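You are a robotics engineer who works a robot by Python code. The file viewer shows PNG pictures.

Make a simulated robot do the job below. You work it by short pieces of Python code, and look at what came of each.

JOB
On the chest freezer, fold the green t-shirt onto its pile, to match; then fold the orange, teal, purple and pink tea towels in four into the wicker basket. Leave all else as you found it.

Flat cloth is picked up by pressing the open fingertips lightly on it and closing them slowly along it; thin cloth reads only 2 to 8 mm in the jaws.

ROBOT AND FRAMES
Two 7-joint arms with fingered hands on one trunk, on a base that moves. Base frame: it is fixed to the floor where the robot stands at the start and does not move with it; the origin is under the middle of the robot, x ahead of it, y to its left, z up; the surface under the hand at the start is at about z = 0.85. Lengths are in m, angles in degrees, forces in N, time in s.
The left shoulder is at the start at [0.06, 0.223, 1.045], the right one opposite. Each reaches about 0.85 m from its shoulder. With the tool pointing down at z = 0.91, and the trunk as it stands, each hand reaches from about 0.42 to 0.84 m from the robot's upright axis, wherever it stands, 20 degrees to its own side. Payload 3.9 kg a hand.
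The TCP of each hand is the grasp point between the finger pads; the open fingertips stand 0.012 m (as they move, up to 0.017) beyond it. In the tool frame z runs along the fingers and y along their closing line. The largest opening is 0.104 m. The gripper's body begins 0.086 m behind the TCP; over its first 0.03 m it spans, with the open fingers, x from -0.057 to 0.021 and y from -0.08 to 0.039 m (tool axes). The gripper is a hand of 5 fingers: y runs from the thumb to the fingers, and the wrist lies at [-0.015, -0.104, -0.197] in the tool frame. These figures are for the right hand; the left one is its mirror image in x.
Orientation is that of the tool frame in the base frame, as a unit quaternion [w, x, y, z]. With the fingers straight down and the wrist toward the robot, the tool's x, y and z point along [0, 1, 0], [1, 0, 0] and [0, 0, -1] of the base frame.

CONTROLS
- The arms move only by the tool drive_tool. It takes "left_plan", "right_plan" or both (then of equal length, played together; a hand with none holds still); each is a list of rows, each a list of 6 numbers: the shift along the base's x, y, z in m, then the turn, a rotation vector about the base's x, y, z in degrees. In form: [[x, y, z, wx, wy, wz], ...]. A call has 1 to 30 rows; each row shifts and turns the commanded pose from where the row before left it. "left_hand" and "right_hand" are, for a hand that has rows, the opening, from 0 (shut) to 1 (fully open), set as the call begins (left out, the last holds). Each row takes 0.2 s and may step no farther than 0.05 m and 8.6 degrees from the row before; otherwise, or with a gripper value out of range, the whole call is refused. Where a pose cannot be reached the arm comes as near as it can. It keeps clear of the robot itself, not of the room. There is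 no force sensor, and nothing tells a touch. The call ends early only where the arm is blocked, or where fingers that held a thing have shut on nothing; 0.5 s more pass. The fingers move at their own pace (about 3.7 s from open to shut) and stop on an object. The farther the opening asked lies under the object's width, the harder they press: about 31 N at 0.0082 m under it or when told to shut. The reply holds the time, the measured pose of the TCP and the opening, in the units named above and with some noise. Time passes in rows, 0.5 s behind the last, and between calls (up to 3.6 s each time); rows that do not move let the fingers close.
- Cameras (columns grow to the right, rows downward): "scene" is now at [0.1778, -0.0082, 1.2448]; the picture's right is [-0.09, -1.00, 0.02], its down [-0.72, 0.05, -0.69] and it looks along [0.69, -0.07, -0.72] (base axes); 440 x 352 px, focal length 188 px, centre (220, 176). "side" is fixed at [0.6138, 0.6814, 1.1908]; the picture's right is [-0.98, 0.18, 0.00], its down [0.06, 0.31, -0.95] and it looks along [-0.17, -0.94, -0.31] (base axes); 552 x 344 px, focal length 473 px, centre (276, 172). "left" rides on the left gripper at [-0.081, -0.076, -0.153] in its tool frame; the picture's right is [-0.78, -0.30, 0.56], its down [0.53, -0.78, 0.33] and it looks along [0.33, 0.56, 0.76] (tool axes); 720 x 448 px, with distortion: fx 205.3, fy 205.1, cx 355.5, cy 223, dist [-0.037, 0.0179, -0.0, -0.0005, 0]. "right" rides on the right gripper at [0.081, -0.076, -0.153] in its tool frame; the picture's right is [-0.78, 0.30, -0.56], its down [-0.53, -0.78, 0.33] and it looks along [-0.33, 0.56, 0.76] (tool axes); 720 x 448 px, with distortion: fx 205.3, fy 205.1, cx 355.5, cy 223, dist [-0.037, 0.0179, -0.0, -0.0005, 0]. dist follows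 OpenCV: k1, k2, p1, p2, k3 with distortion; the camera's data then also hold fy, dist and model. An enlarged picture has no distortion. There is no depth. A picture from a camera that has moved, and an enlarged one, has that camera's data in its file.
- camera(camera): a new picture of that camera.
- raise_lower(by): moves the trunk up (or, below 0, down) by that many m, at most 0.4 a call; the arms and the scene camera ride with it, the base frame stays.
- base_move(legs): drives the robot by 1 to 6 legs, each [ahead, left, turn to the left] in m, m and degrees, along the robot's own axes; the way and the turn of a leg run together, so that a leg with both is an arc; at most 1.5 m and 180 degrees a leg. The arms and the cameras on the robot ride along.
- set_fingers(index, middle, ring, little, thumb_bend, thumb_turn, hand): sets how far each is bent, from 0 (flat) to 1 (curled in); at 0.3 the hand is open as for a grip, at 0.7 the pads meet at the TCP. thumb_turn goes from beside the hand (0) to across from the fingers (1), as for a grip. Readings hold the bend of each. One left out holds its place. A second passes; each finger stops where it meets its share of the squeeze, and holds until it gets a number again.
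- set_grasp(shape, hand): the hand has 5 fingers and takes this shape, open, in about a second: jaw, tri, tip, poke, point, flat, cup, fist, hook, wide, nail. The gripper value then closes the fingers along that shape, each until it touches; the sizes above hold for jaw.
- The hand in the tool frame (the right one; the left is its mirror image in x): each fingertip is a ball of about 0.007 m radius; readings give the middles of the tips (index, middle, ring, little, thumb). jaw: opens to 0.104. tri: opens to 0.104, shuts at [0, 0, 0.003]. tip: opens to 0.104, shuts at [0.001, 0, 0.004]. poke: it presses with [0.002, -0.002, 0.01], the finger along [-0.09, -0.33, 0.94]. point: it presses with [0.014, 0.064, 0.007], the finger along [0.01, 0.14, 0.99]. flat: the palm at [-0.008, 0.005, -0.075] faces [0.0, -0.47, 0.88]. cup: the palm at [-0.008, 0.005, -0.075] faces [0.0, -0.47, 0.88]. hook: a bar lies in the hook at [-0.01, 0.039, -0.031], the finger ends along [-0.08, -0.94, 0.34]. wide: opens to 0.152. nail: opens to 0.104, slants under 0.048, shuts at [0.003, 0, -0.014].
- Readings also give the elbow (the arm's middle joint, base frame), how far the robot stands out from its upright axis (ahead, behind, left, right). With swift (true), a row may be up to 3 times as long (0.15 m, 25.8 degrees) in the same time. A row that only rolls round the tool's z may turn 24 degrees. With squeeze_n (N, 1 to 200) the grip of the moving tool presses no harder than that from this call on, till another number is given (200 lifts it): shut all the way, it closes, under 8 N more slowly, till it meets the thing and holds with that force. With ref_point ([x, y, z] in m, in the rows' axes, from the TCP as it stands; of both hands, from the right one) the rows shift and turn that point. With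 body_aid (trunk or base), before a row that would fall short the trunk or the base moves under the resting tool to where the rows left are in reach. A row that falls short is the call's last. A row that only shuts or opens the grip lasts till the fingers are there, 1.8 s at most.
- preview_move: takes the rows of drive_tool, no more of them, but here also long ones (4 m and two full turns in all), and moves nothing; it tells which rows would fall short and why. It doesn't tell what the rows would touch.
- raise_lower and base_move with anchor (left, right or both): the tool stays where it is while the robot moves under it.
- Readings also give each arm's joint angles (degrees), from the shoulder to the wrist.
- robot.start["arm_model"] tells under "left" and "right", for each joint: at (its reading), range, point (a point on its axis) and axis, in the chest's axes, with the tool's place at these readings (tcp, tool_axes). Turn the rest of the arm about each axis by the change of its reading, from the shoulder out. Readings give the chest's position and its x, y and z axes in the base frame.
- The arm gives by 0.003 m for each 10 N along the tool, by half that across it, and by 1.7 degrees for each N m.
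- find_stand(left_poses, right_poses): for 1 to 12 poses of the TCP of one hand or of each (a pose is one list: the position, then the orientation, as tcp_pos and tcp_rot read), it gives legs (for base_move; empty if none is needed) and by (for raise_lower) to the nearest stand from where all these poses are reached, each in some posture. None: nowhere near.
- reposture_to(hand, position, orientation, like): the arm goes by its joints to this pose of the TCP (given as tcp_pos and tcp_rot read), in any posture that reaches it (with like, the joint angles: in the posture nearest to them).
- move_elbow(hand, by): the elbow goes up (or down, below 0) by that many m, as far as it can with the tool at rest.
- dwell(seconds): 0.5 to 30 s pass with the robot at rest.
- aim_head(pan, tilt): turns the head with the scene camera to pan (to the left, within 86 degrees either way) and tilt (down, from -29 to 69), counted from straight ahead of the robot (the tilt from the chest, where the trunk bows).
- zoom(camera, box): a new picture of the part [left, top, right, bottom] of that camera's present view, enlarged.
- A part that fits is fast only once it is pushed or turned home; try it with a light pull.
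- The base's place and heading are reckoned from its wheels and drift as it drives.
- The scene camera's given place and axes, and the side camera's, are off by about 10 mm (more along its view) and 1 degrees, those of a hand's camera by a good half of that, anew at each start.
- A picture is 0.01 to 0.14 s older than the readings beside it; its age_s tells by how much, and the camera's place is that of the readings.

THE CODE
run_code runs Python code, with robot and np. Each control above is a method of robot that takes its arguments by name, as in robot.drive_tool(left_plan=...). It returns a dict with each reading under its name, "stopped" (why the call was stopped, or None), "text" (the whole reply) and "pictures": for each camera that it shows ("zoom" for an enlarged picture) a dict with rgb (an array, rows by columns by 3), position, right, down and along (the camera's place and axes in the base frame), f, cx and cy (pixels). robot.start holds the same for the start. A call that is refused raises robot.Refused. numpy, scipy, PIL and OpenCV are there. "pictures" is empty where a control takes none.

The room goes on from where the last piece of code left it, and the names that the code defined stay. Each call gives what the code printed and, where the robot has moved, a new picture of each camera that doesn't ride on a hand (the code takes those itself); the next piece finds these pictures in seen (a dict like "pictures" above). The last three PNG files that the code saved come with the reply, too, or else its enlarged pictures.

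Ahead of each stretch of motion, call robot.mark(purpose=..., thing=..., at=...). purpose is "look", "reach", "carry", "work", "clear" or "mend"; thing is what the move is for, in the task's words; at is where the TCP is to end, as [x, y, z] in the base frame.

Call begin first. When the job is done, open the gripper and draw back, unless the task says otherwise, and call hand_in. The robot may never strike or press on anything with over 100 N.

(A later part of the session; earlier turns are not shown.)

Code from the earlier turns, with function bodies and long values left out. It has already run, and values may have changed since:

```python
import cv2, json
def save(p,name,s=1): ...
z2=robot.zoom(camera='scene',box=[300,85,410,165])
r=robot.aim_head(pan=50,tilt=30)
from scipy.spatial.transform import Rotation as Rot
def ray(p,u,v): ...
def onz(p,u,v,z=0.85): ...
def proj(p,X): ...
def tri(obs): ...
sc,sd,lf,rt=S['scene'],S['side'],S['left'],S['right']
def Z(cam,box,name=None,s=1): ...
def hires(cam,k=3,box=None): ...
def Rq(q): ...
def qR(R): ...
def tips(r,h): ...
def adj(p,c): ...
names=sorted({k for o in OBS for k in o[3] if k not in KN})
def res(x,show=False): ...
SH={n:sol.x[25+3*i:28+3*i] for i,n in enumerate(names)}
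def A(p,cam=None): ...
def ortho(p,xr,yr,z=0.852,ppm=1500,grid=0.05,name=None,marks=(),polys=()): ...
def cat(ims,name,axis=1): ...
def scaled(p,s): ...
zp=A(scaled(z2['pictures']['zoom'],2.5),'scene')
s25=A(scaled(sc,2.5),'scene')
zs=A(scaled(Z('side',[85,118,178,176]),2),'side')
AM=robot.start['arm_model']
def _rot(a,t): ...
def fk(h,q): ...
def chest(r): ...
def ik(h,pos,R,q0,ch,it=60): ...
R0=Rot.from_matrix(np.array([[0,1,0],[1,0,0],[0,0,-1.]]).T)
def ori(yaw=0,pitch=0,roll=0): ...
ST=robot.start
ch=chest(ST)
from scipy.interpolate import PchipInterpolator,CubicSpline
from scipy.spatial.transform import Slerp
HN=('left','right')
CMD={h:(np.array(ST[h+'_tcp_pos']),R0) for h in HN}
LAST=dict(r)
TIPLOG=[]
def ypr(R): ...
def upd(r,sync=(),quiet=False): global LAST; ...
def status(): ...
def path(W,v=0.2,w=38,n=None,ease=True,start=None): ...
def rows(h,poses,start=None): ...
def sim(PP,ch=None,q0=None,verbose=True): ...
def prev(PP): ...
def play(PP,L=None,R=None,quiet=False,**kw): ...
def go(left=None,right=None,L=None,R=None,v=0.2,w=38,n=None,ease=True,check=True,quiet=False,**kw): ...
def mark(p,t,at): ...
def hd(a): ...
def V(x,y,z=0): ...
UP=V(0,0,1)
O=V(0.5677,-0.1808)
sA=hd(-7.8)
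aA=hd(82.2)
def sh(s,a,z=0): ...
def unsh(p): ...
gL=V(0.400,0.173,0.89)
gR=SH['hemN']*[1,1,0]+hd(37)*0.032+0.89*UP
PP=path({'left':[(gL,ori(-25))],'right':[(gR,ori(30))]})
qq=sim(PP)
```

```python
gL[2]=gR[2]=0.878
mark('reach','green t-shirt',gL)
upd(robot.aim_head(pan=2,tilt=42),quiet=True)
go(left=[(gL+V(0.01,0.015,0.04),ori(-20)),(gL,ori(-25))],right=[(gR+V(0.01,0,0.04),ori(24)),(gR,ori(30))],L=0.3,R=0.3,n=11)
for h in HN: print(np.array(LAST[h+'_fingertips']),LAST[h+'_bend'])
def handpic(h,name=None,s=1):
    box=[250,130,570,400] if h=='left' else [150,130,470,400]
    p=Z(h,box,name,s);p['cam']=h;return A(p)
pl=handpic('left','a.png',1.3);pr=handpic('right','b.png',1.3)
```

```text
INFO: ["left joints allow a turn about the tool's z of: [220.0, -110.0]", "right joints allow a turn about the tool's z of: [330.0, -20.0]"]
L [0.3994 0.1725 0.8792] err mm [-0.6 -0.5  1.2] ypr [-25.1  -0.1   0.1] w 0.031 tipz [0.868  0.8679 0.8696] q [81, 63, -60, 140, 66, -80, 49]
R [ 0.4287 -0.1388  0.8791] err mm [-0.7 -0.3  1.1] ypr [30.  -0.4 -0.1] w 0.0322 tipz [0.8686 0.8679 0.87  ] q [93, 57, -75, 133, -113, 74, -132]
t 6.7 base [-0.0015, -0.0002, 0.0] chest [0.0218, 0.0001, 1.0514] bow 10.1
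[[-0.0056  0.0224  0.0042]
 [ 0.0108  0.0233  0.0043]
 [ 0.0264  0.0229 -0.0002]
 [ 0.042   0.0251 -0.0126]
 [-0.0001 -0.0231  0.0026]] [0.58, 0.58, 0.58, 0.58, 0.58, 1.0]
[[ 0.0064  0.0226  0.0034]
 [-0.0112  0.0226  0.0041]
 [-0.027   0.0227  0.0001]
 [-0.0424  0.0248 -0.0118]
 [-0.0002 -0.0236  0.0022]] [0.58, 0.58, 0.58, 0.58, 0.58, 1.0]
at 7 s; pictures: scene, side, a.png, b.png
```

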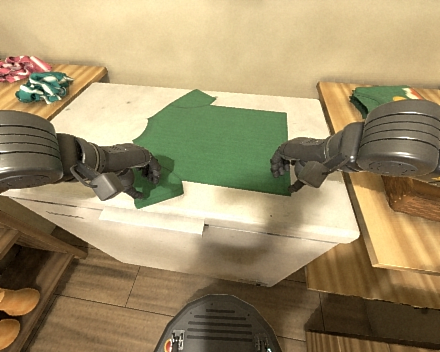

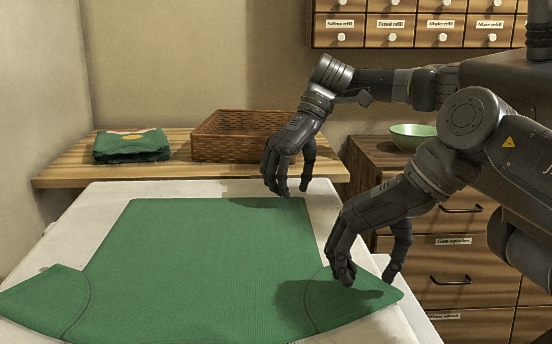

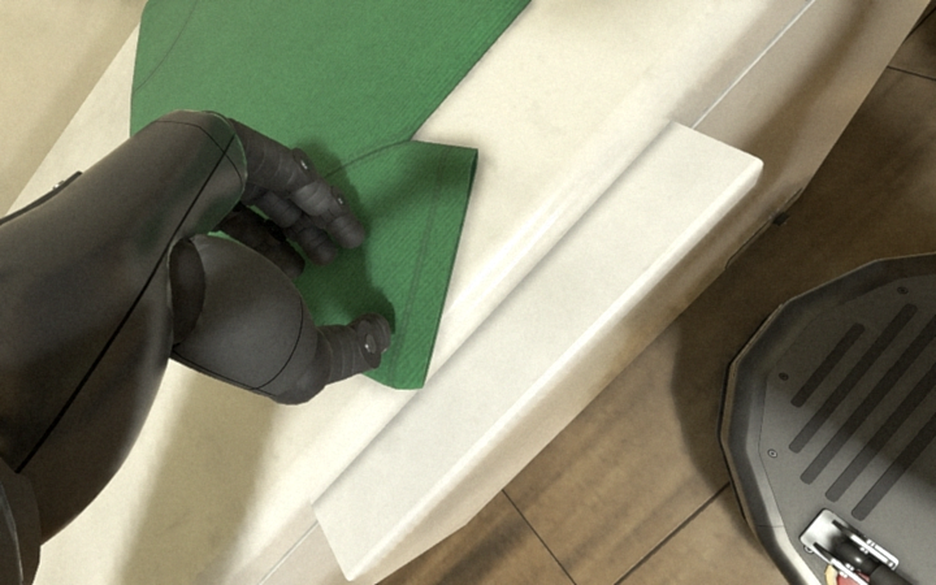

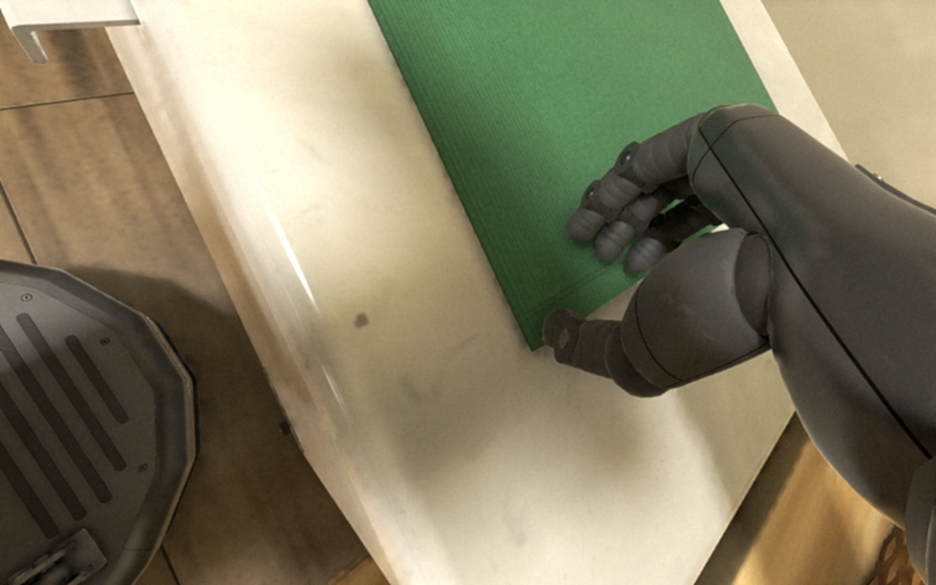

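```python
gL=V(0.401,0.172,0.859);gR=V(0.4305,-0.137,0.859)
go(left=[(gL,ori(-25,2))],right=[(gR,ori(30,2))],n=4,check=False)
for h in HN: print(np.array(LAST[h+'_fingertips']),LAST[h+'_bend'])
pl=handpic('left','a.png',1.3);pr=handpic('right','b.png',1.3)
_=Z('side',[300,220,440,310],'c.png',1.6)
```

```text
INFO: ["left joints allow a turn about the tool's z of: [230.0, -10.0]", "right joints allow a turn about the tool's z of: [320.0, -20.0]"]
L [0.3999 0.1714 0.8636] err mm [-1.1 -0.6  4.6] ypr [-25.1   2.    0.1] w 0.0316 tipz [0.8532 0.8531 0.8532] q [78, 65, -62, 142, 61, -76, 50]
R [ 0.4289 -0.137   0.863 ] err mm [-1.6  0.   4. ] ypr [30.   1.8 -0.1] w 0.0325 tipz [0.8533 0.8526 0.8531] q [90, 58, -76, 134, -118, 71, -131]
t 8.0 base [-0.0015, -0.0002, 0.0] chest [0.0204, -0.0, 1.0516] bow 10.0
[[-0.0056  0.0224  0.0042]
 [ 0.0108  0.0233  0.0043]
 [ 0.0264  0.0229 -0.0002]
 [ 0.042   0.0251 -0.0126]
 [-0.0001 -0.0231  0.0026]] [0.58, 0.58, 0.58, 0.58, 0.58, 1.0]
[[ 0.0064  0.0226  0.0034]
 [-0.0112  0.0226  0.0041]
 [-0.027   0.0227  0.0001]
 [-0.0424  0.0248 -0.0118]
 [-0.0002 -0.0236  0.0022]] [0.58, 0.58, 0.58, 0.58, 0.57, 1.0]
at 8 s; pictures: scene, side, a.png, b.png, c.png
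```

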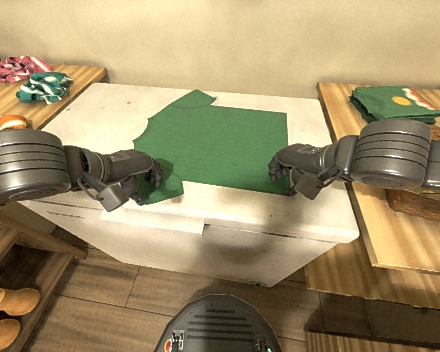

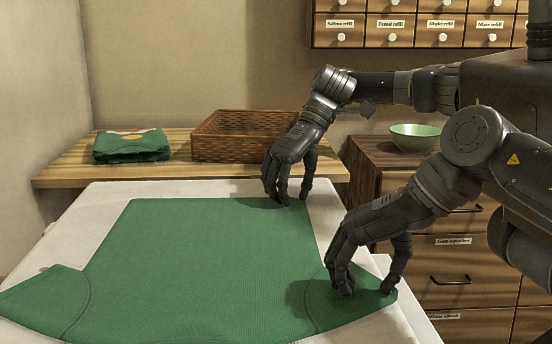

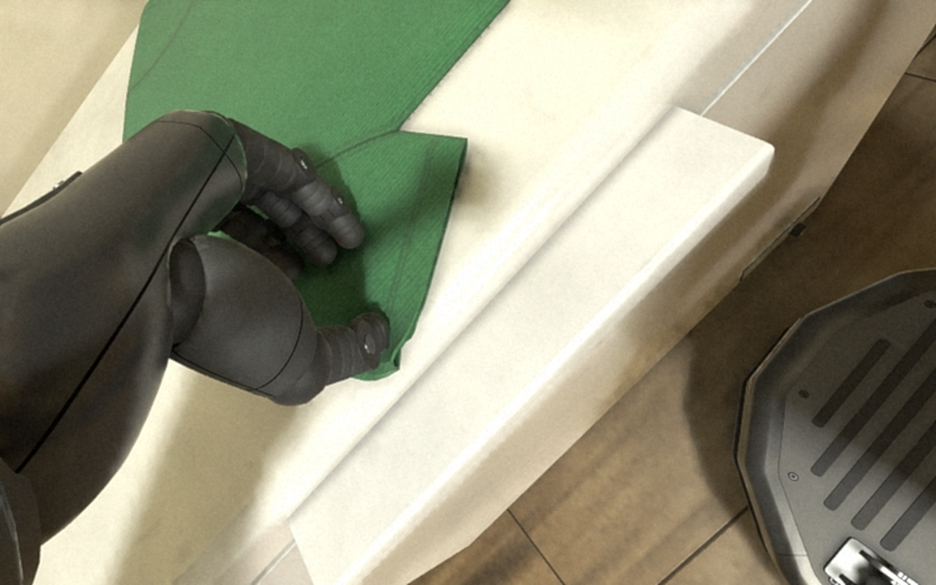

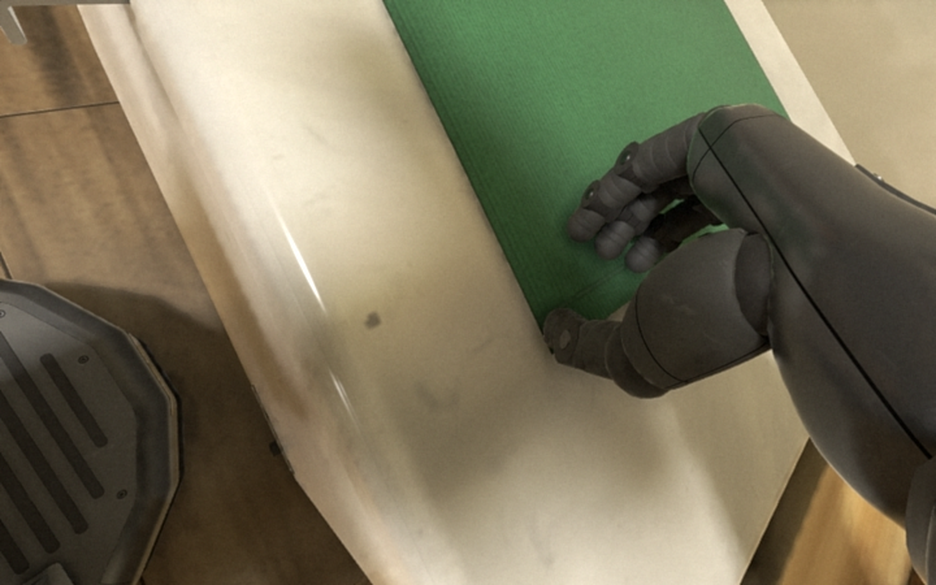

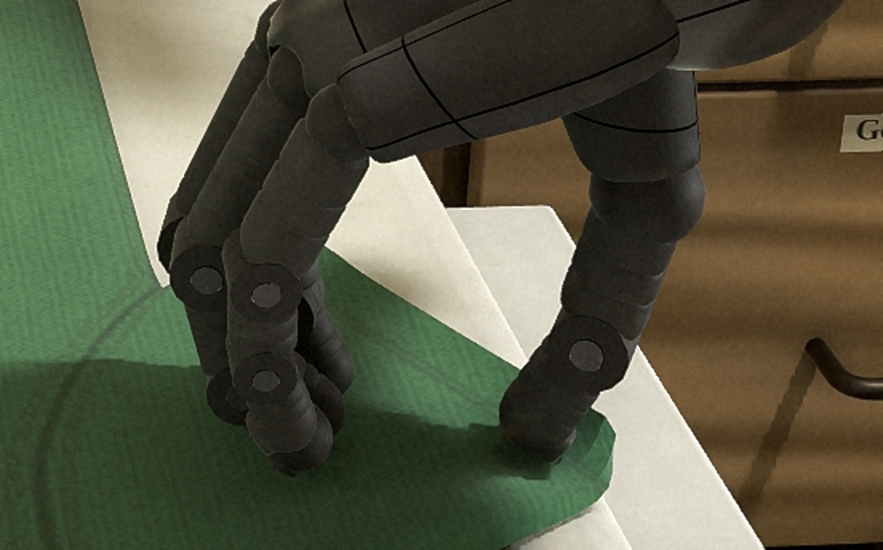

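```python
mark('work','green t-shirt',gL+hd(-25)*0.013+0.02*UP)
gL2=gL+hd(-25)*0.012+0.001*UP;gR2=gR+hd(30)*0.012+0.001*UP
PP=path({'left':[(gL2,None)],'right':[(gR2,None)]},n=6,ease=False)
for h in HN: PP[h]+= [PP[h][-1]]*2
play(PP,L=0,R=0)
for h in HN: print(np.array(LAST[h+'_fingertips']),LAST[h+'_bend'])
pl=handpic('left','a.png',1.3);pr=handpic('right','b.png',1.3)
_=Z('side',[280,220,420,310],'c.png',1.6)
```

```text
INFO: ["left joints allow a turn about the tool's z of: [230.0, -110.0]", "right joints allow a turn about the tool's z of: [320.0, -20.0]"]
L [0.4111 0.1665 0.8632] err mm [-0.8 -0.4  3.2] ypr [-25.2   2.    0.1] w 0.0 tipz [0.8528 0.8519 0.8544] q [79, 63, -64, 140, 60, -76, 50]
R [ 0.4404 -0.1313  0.8642] err mm [-0.5 -0.3  4.2] ypr [29.8  2.  -0.3] w 0.0 tipz [0.8527 0.8522 0.8536] q [90, 56, -76, 132, -119, 71, -132]
t 10.3 base [-0.0015, -0.0002, 0.0] chest [0.021, 0.0, 1.0517] bow 10.0
[[-0.0071 -0.0011  0.0034]
 [ 0.012  -0.0013  0.0043]
 [ 0.0274 -0.0013  0.0009]
 [ 0.0427  0.0018 -0.0126]
 [ 0.0019 -0.003   0.0017]] [0.71, 0.72, 0.72, 0.72, 0.7, 1.0]
[[ 0.0063  0.0016  0.0045]
 [-0.0075  0.0033  0.0052]
 [-0.028  -0.0008  0.0017]
 [-0.0427  0.0021 -0.0118]
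 [ 0.     -0.0109  0.0032]] [0.7, 0.71, 0.72, 0.72, 0.7, 1.0]
at 11 s; pictures: scene, side, a.png, b.png, c.png
```

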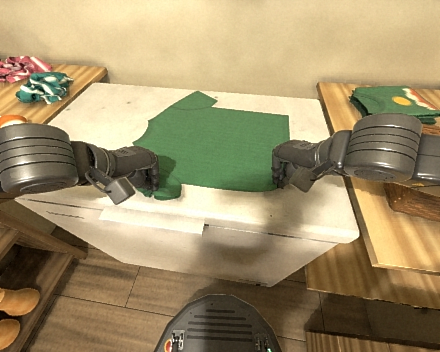

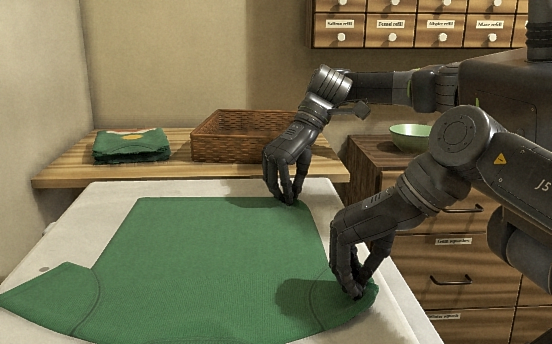

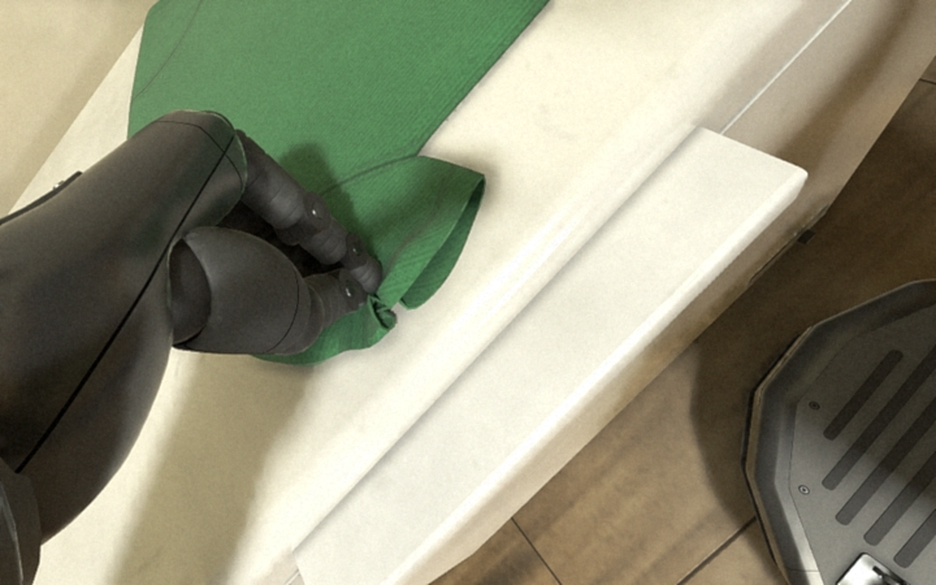

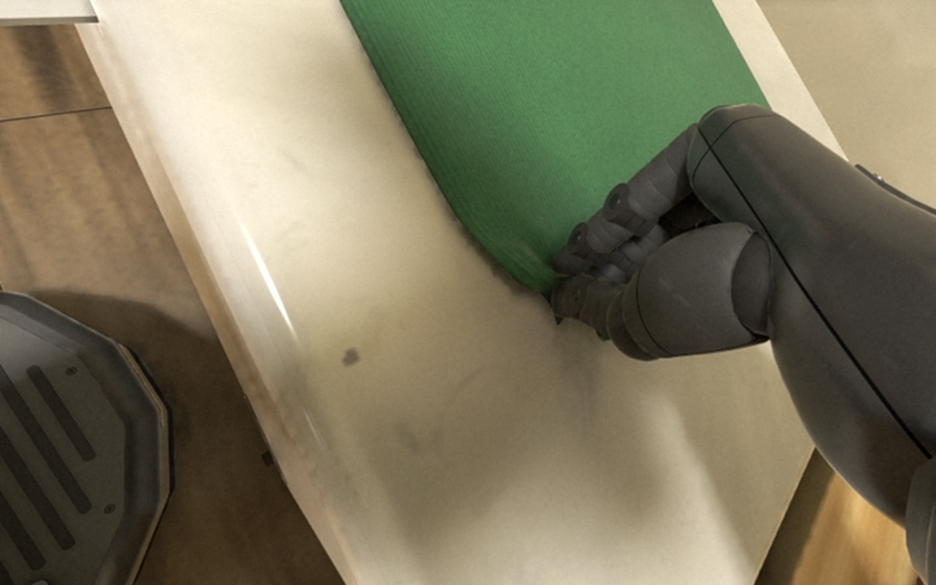

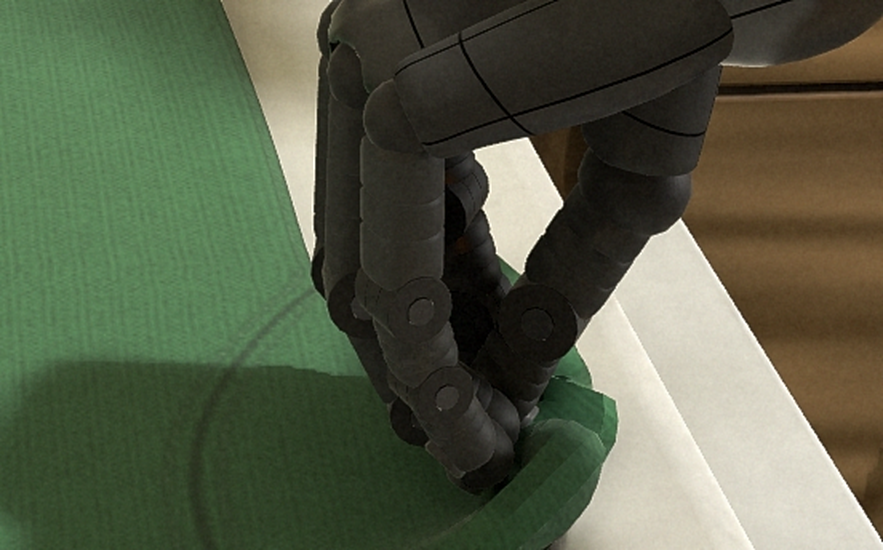

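```python
pL=CMD['left'][0];pR=CMD['right'][0]
print(unsh(pL),unsh(pR))
mark('work','green t-shirt',pL+sA*0.035+0.06*UP)
go(left=[(pL+sA*0.006+0.022*UP,ori(-24,2)),(pL+sA*0.035+0.06*UP,ori(-20,0))],right=[(pR+sA*0.002+0.016*UP,ori(28,2)),(pR+sA*0.012+0.036*UP,ori(20,0))],v=0.07)
pl=handpic('left');pr=handpic('right')
cat([pl['rgb'],pr['rgb']],'a.png')
Hs=A(hires('side',2));save(Hs,'b.png')
def scn(k=3,box=None,name=None):
    p=A(hires('scene',k,box))
    if name: save(p,name)
    return p
Hc=scn(4,[100,70,330,230],'c.png')
```

```text
[-0.2016  0.3234] [-0.1324  0.0321]
INFO: ["left joints allow a turn about the tool's z of: [210.0, -150.0]", "right joints allow a turn about the tool's z of: [320.0, -30.0]"]
L [0.4462 0.1618 0.9219] err mm [-0.4 -0.4  1.9] ypr [-19.8  -0.    0. ] w 0.0 tipz [0.9121 0.9109 0.9127] q [89, 55, -60, 130, 69, -87, 51]
R [ 0.4518 -0.1328  0.8982] err mm [-1.  -0.2  2.2] ypr [20.2 -0.1  0.1] w 0.0 tipz [0.8875 0.8882 0.8866] q [97, 52, -75, 130, -114, 80, -122]
t 13.1 base [-0.0015, -0.0002, 0.0] chest [0.0223, 0.0002, 1.0511] bow 10.1
at 13 s; pictures: scene, side, a.png, b.png, c.png
```

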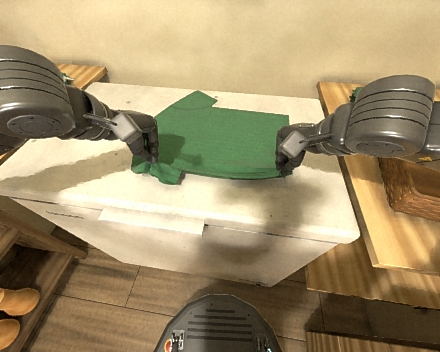

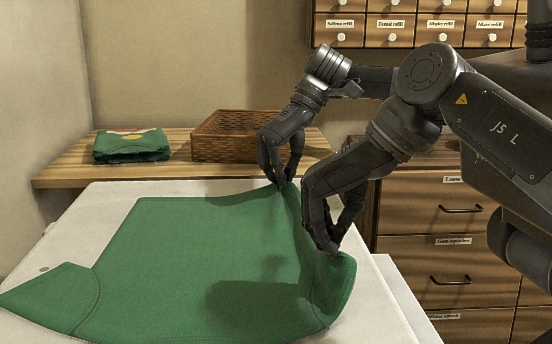

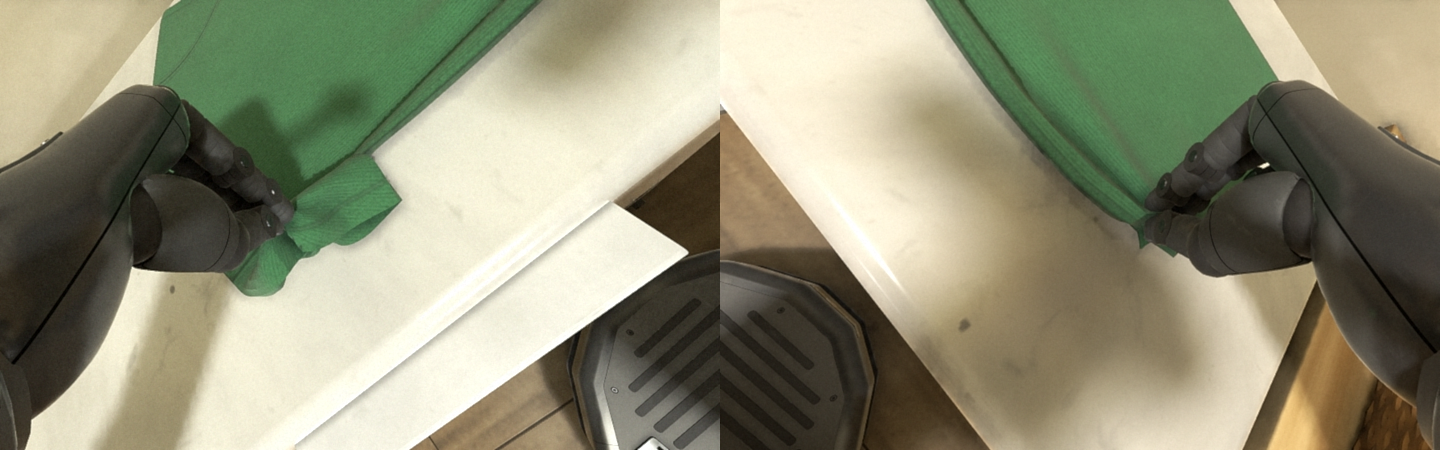

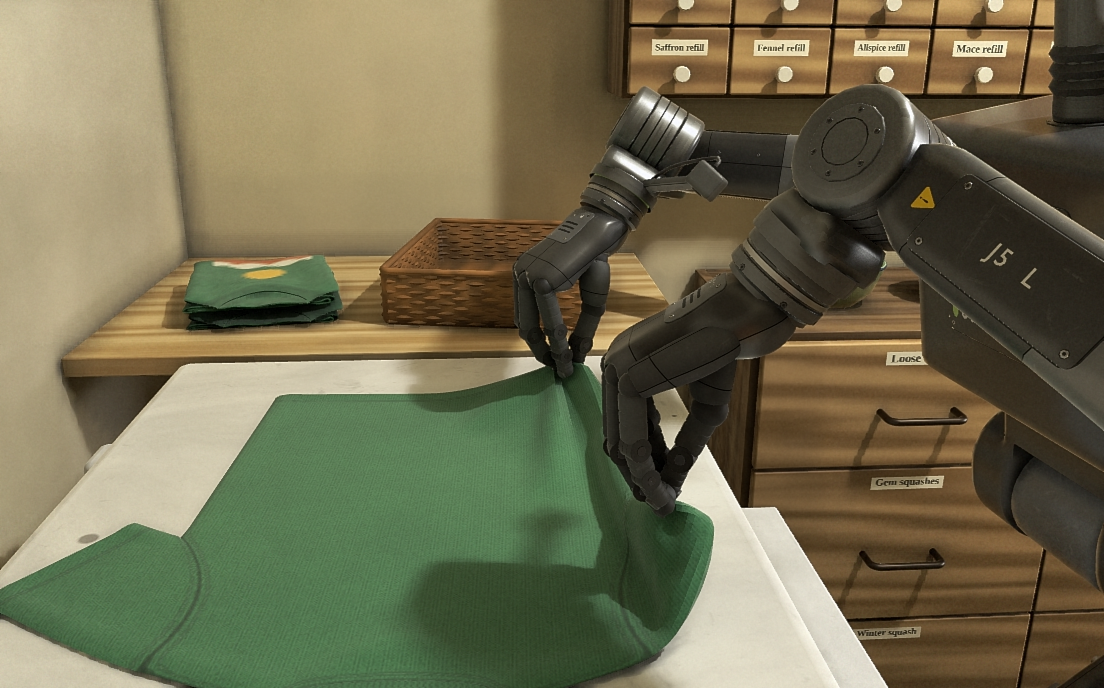

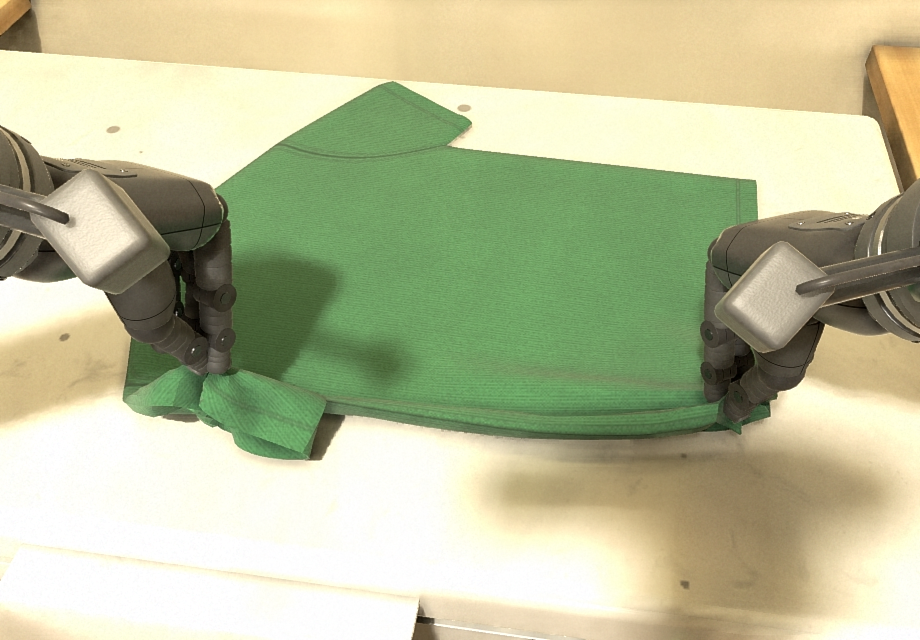

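```python
mark('work','green t-shirt',sh(-0.115,0.335,1.015))
go(left=[(sh(-0.115,0.335,1.015),ori(-10,0))],right=[(sh(-0.108,0.028,0.955),ori(-2,0))],v=0.08)
Hs=A(hires('side',2));save(Hs,'b.png')
Hc=scn(4,[100,70,330,230],'c.png')
_=ortho(Hc,(0.3,0.92),(-0.3,0.4),0.852,1400,0.05,'a.png',marks=SH.values())
```

```text
INFO: ["left joints allow a turn about the tool's z of: [170.0, -150.0]", "right joints allow a turn about the tool's z of: [300.0, -50.0]"]
L [0.4985 0.1658 1.0165] err mm [-0.7 -0.9  1.5] ypr [-10.    0.2   0. ] w 0.0 tipz [1.0067 1.0055 1.0073] q [102, 45, -59, 114, 73, -98, 52]
R [ 0.4637 -0.1381  0.9561] err mm [-0.8  0.3  1.1] ypr [-1.9 -0.2  0.1] w 0.0 tipz [0.9454 0.9461 0.9445] q [106, 44, -73, 125, -112, 99, -102]
t 15.2 base [-0.0015, -0.0002, 0.0] chest [0.0226, 0.0001, 1.0515] bow 10.1
at 16 s; pictures: scene, side, b.png, c.png, a.png
```

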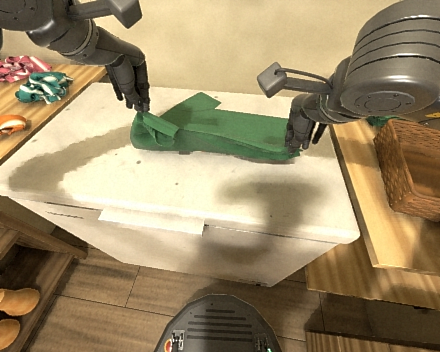

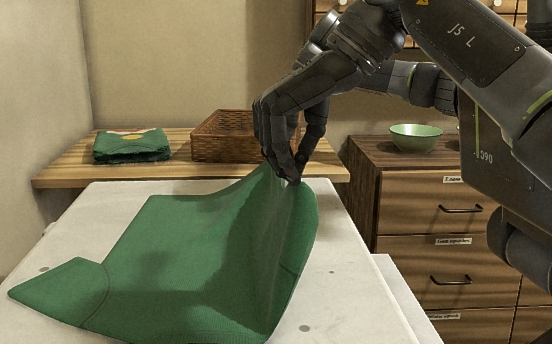

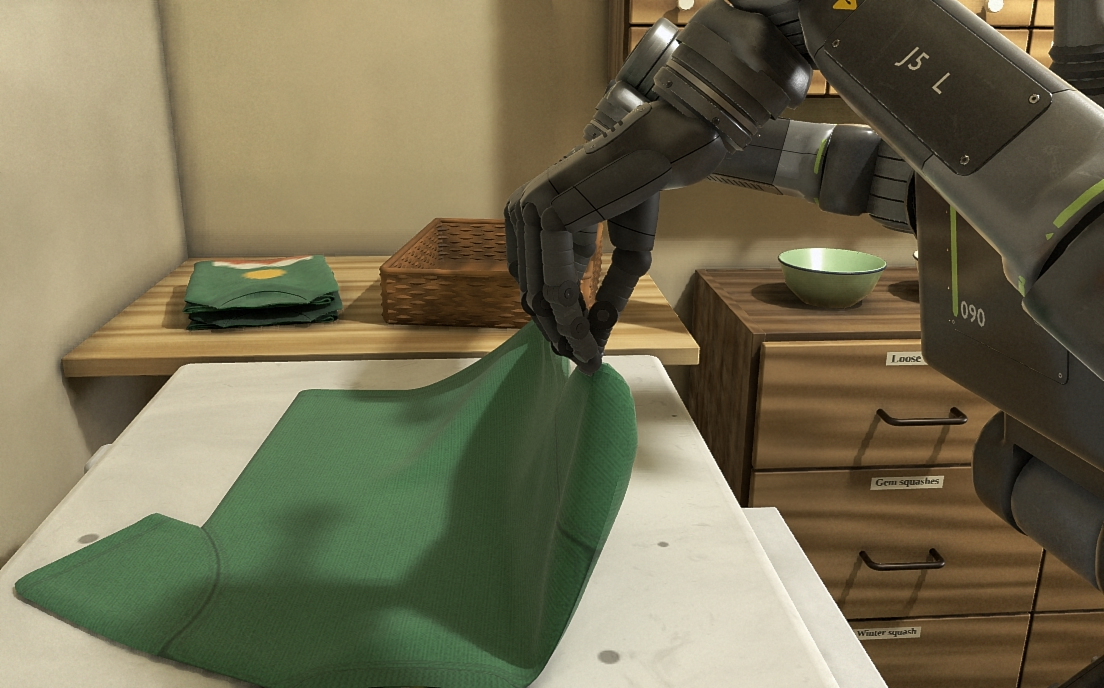

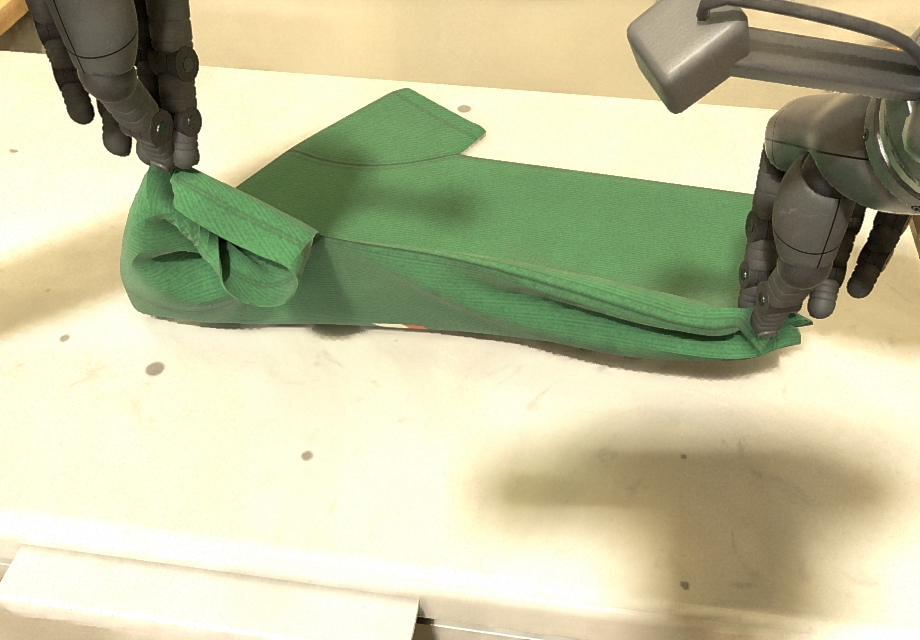

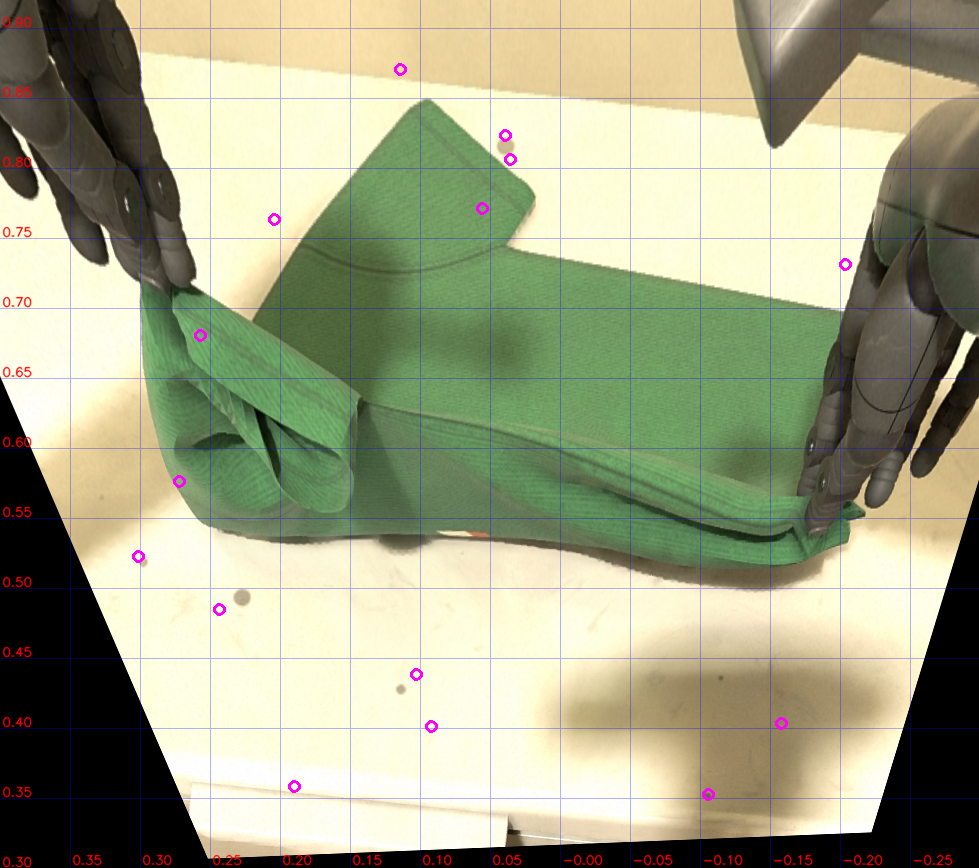

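```python
MAT={n:unsh(SH[n]) for n in names}
def fitshirt(d):
    global O,sA,aA
    M=np.array([MAT[k] for k in d]);P=np.array([d[k][:2] for k in d])
    m=M-M.mean(0);p=P-P.mean(0)
    th=np.arctan2((m[:,0]*p[:,1]-m[:,1]*p[:,0]).sum(),(m*p).sum())
    sA=hd(np.degrees(th));aA=hd(np.degrees(th)+90)
    O=np.r_[P.mean(0),0]-M.mean(0)[0]*sA-M.mean(0)[1]*aA
    print('O',O,'yaw',np.degrees(th),'res',[(k,((unsh(d[k])-MAT[k])*1e3).round(0).tolist()) for k in d])
    return np.degrees(th)
th=fitshirt({'hemF':onz(Hs,300,391,.852),'pitF':onz(Hs,203,527,.852),'cuffFl':onz(Hs,156,514,.853),'cuffFt':onz(Hs,15,588,.853),'shF':onz(Hs,160,656,.852)})
print(unsh(CMD['left'][0]),unsh(CMD['right'][0]))
eL=sh(0.022,0.33,0.882);eR=sh(-0.036,0.026,0.876)
mark('work','green t-shirt',eL)
go(left=[(sh(-0.03,0.333,0.965),ori(-3,-8)),(eL,ori(2,-18))],right=[(sh(-0.052,0.027,0.918),ori(-18,-8)),(eR,ori(-32,-16))],v=0.08)
Hs=A(hires('side',2));save(Hs,'b.png')
Hc=scn(4,[100,70,330,230],'c.png')
pl=handpic('left');pr=handpic('right')
cat([pl['rgb'],pr['rgb']],'a.png')
```

```text
O [ 0.5355 -0.1862  0.    ] yaw -9.997651612221041 res [('hemF', [-1.0, -2.0]), ('pitF', [-1.0, -1.0]), ('cuffFl', [1.0, -2.0]), ('cuffFt', [-1.0, 7.0]), ('shF', [2.0, -2.0])]
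[-0.097   0.3412] [-0.0782  0.0347]
INFO: ["left joints allow a turn about the tool's z of: [90.0, -80.0]", "right joints allow a turn about the tool's z of: [130.0, -70.0]"]
L [0.6137 0.1338 0.8836] err mm [-0.8 -1.2  1.6] ypr [  2.1 -17.8   0.1] w 0.0 tipz [0.8739 0.8727 0.8752] q [94, 26, -69, 76, 65, -94, 47]
R [ 0.5035 -0.1544  0.8772] err mm [-1.1 -0.1  1.2] ypr [-31.8 -16.    0.2] w 0.0 tipz [0.8658 0.8674 0.8704] q [101, 39, -82, 108, -108, 101, -83]
t 19.0 base [-0.0015, -0.0002, 0.0] chest [0.0236, -0.0003, 1.0511] bow 10.2
at 19 s; pictures: scene, side, b.png, c.png, a.png
```

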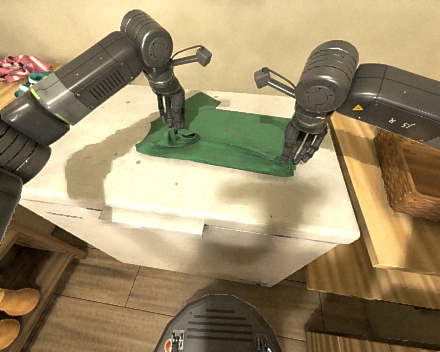

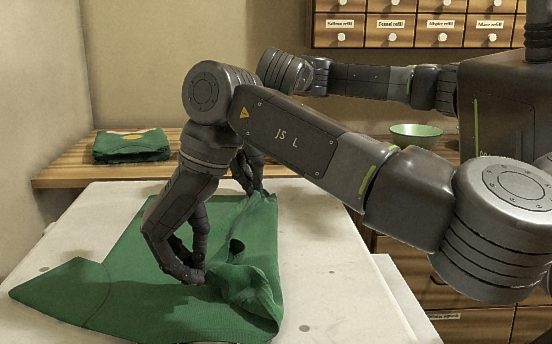

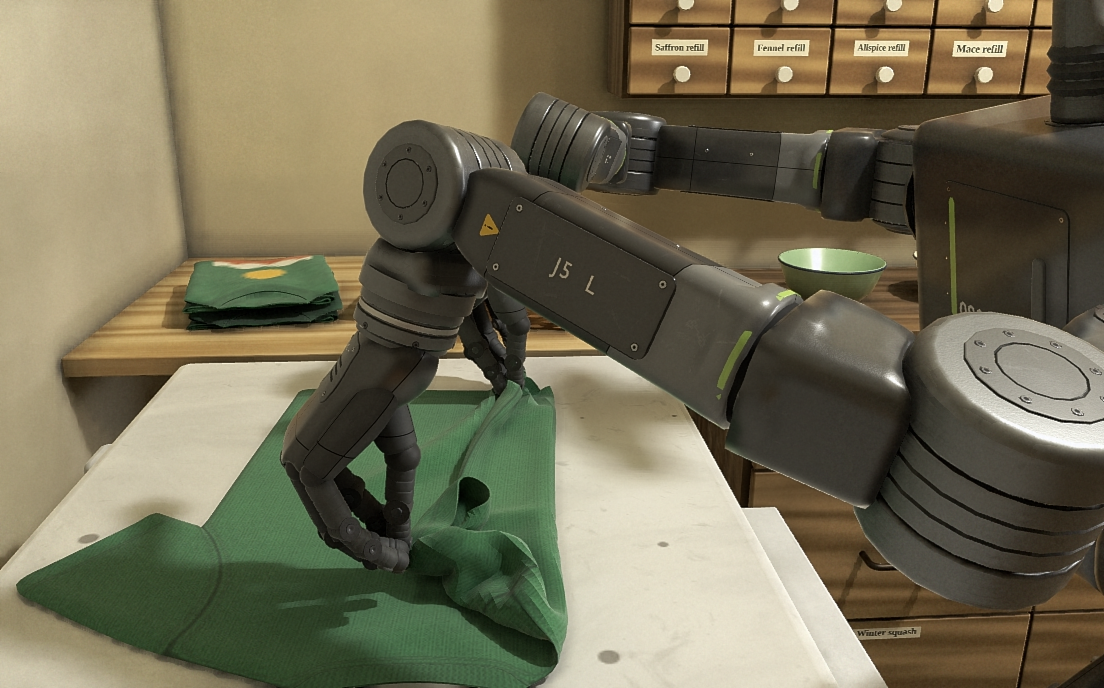

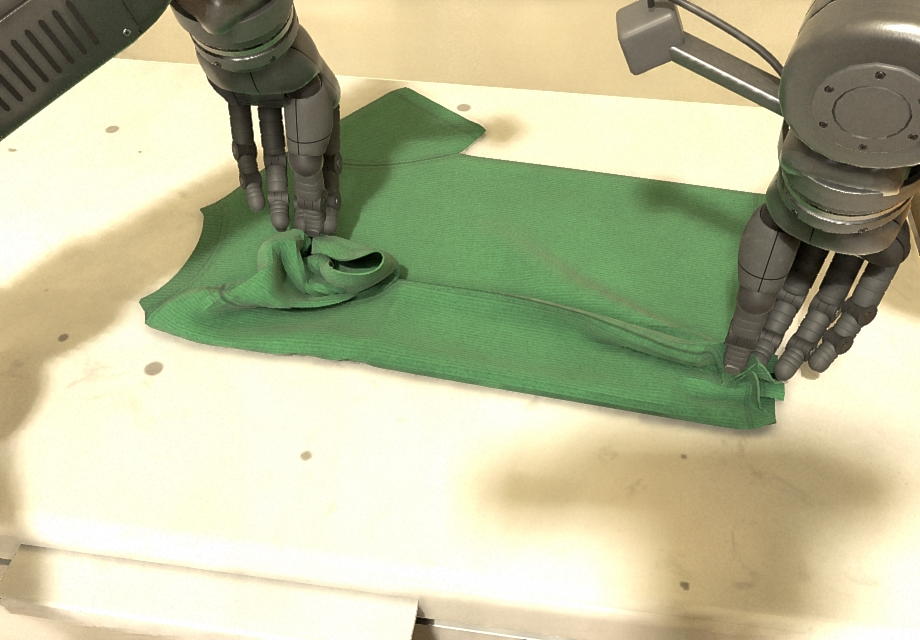

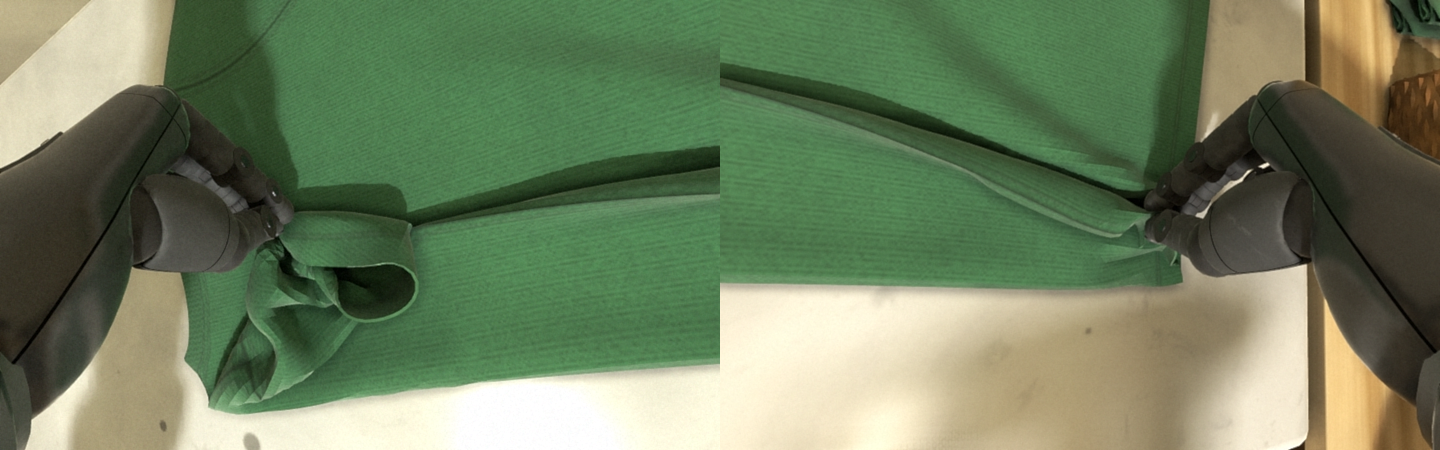

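```python
def shlines(ss=(-0.0875,0,0.0875),a0=0,a1=0.45): return [[sh(s,a0),sh(s,a1)] for s in ss]
_=ortho(Hc,(0.38,0.88),(-0.27,0.33),0.855,1700,0.05,'a.png',polys=shlines())
for uv in [(146,322),(300,357),(500,390),(740,428)]: print(unsh(onz(Hc,*uv,0.856)))
for uv in [(553,400),(557,500),(566,620)]: print(unsh(onz(Hs,*uv,0.856)))
```

```text
[-0.0782  0.4216]
[-0.0864  0.3064]
[-0.0862  0.1712]
[-0.0847  0.021 ]
[-0.081   0.0277]
[-0.0815  0.2271]
[-0.0844  0.3773]
at 19 s; pictures: a.png
```

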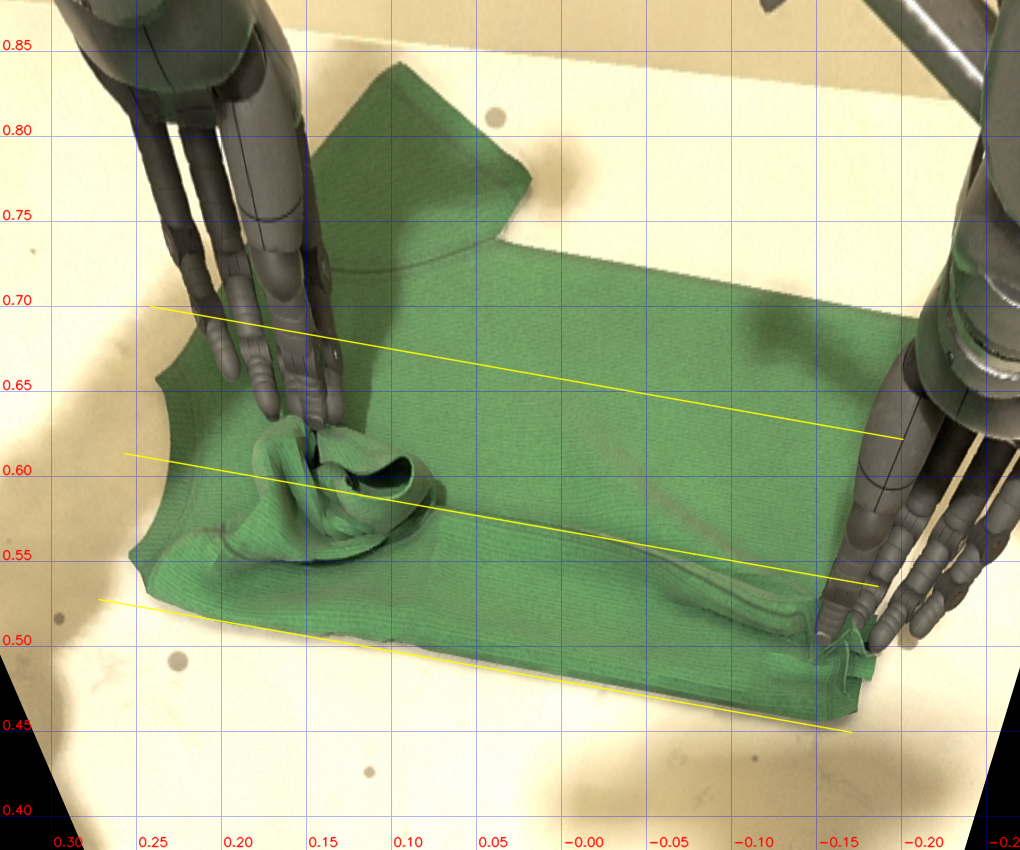

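```python
pL=CMD['left'][0];pR=CMD['right'][0]
mark('clear','green t-shirt',sh(0.11,0.33,0.93))
go(left=[(pL+sA*0.022+0.001*UP,None),(pL+sA*0.055+0.012*UP,ori(0,-10)),(sh(0.125,0.335,0.93),ori(-5,0))],
   right=[(pR+sA*0.02+0.0*UP,None),(pR+sA*0.05+0.012*UP,ori(-30,-8)),(sh(0.07,0.01,0.93),ori(-25,0))],L=0.3,R=0.3,n=14)
Hs=A(hires('side',2));save(Hs,'b.png')
Hc=scn(4,[100,70,330,230],'c.png')
pl=handpic('left');pr=handpic('right')
cat([pl['rgb'],pr['rgb']],'a.png')
```

```text
INFO: ["left joints allow a turn about the tool's z of: [60.0, -60.0]", "right joints allow a turn about the tool's z of: [100.0, -60.0]"]
L [0.7155 0.1211 0.9311] err mm [-1.3 -0.9  1.1] ypr [-4.9 -0.1  0.2] w 0.0307 tipz [0.9198 0.92   0.9219] q [98, 20, -69, 62, 58, -77, 34]
R [ 0.605  -0.1891  0.931 ] err mm [-1.2 -0.6  1. ] ypr [-25.2  -0.5   0.1] w 0.0316 tipz [0.9204 0.9191 0.9213] q [107, 37, -84, 95, -120, 94, -100]
t 23.0 base [-0.0015, -0.0002, 0.0] chest [0.0236, -0.0004, 1.0521] bow 10.1
at 23 s; pictures: scene, side, b.png, c.png, a.png
```

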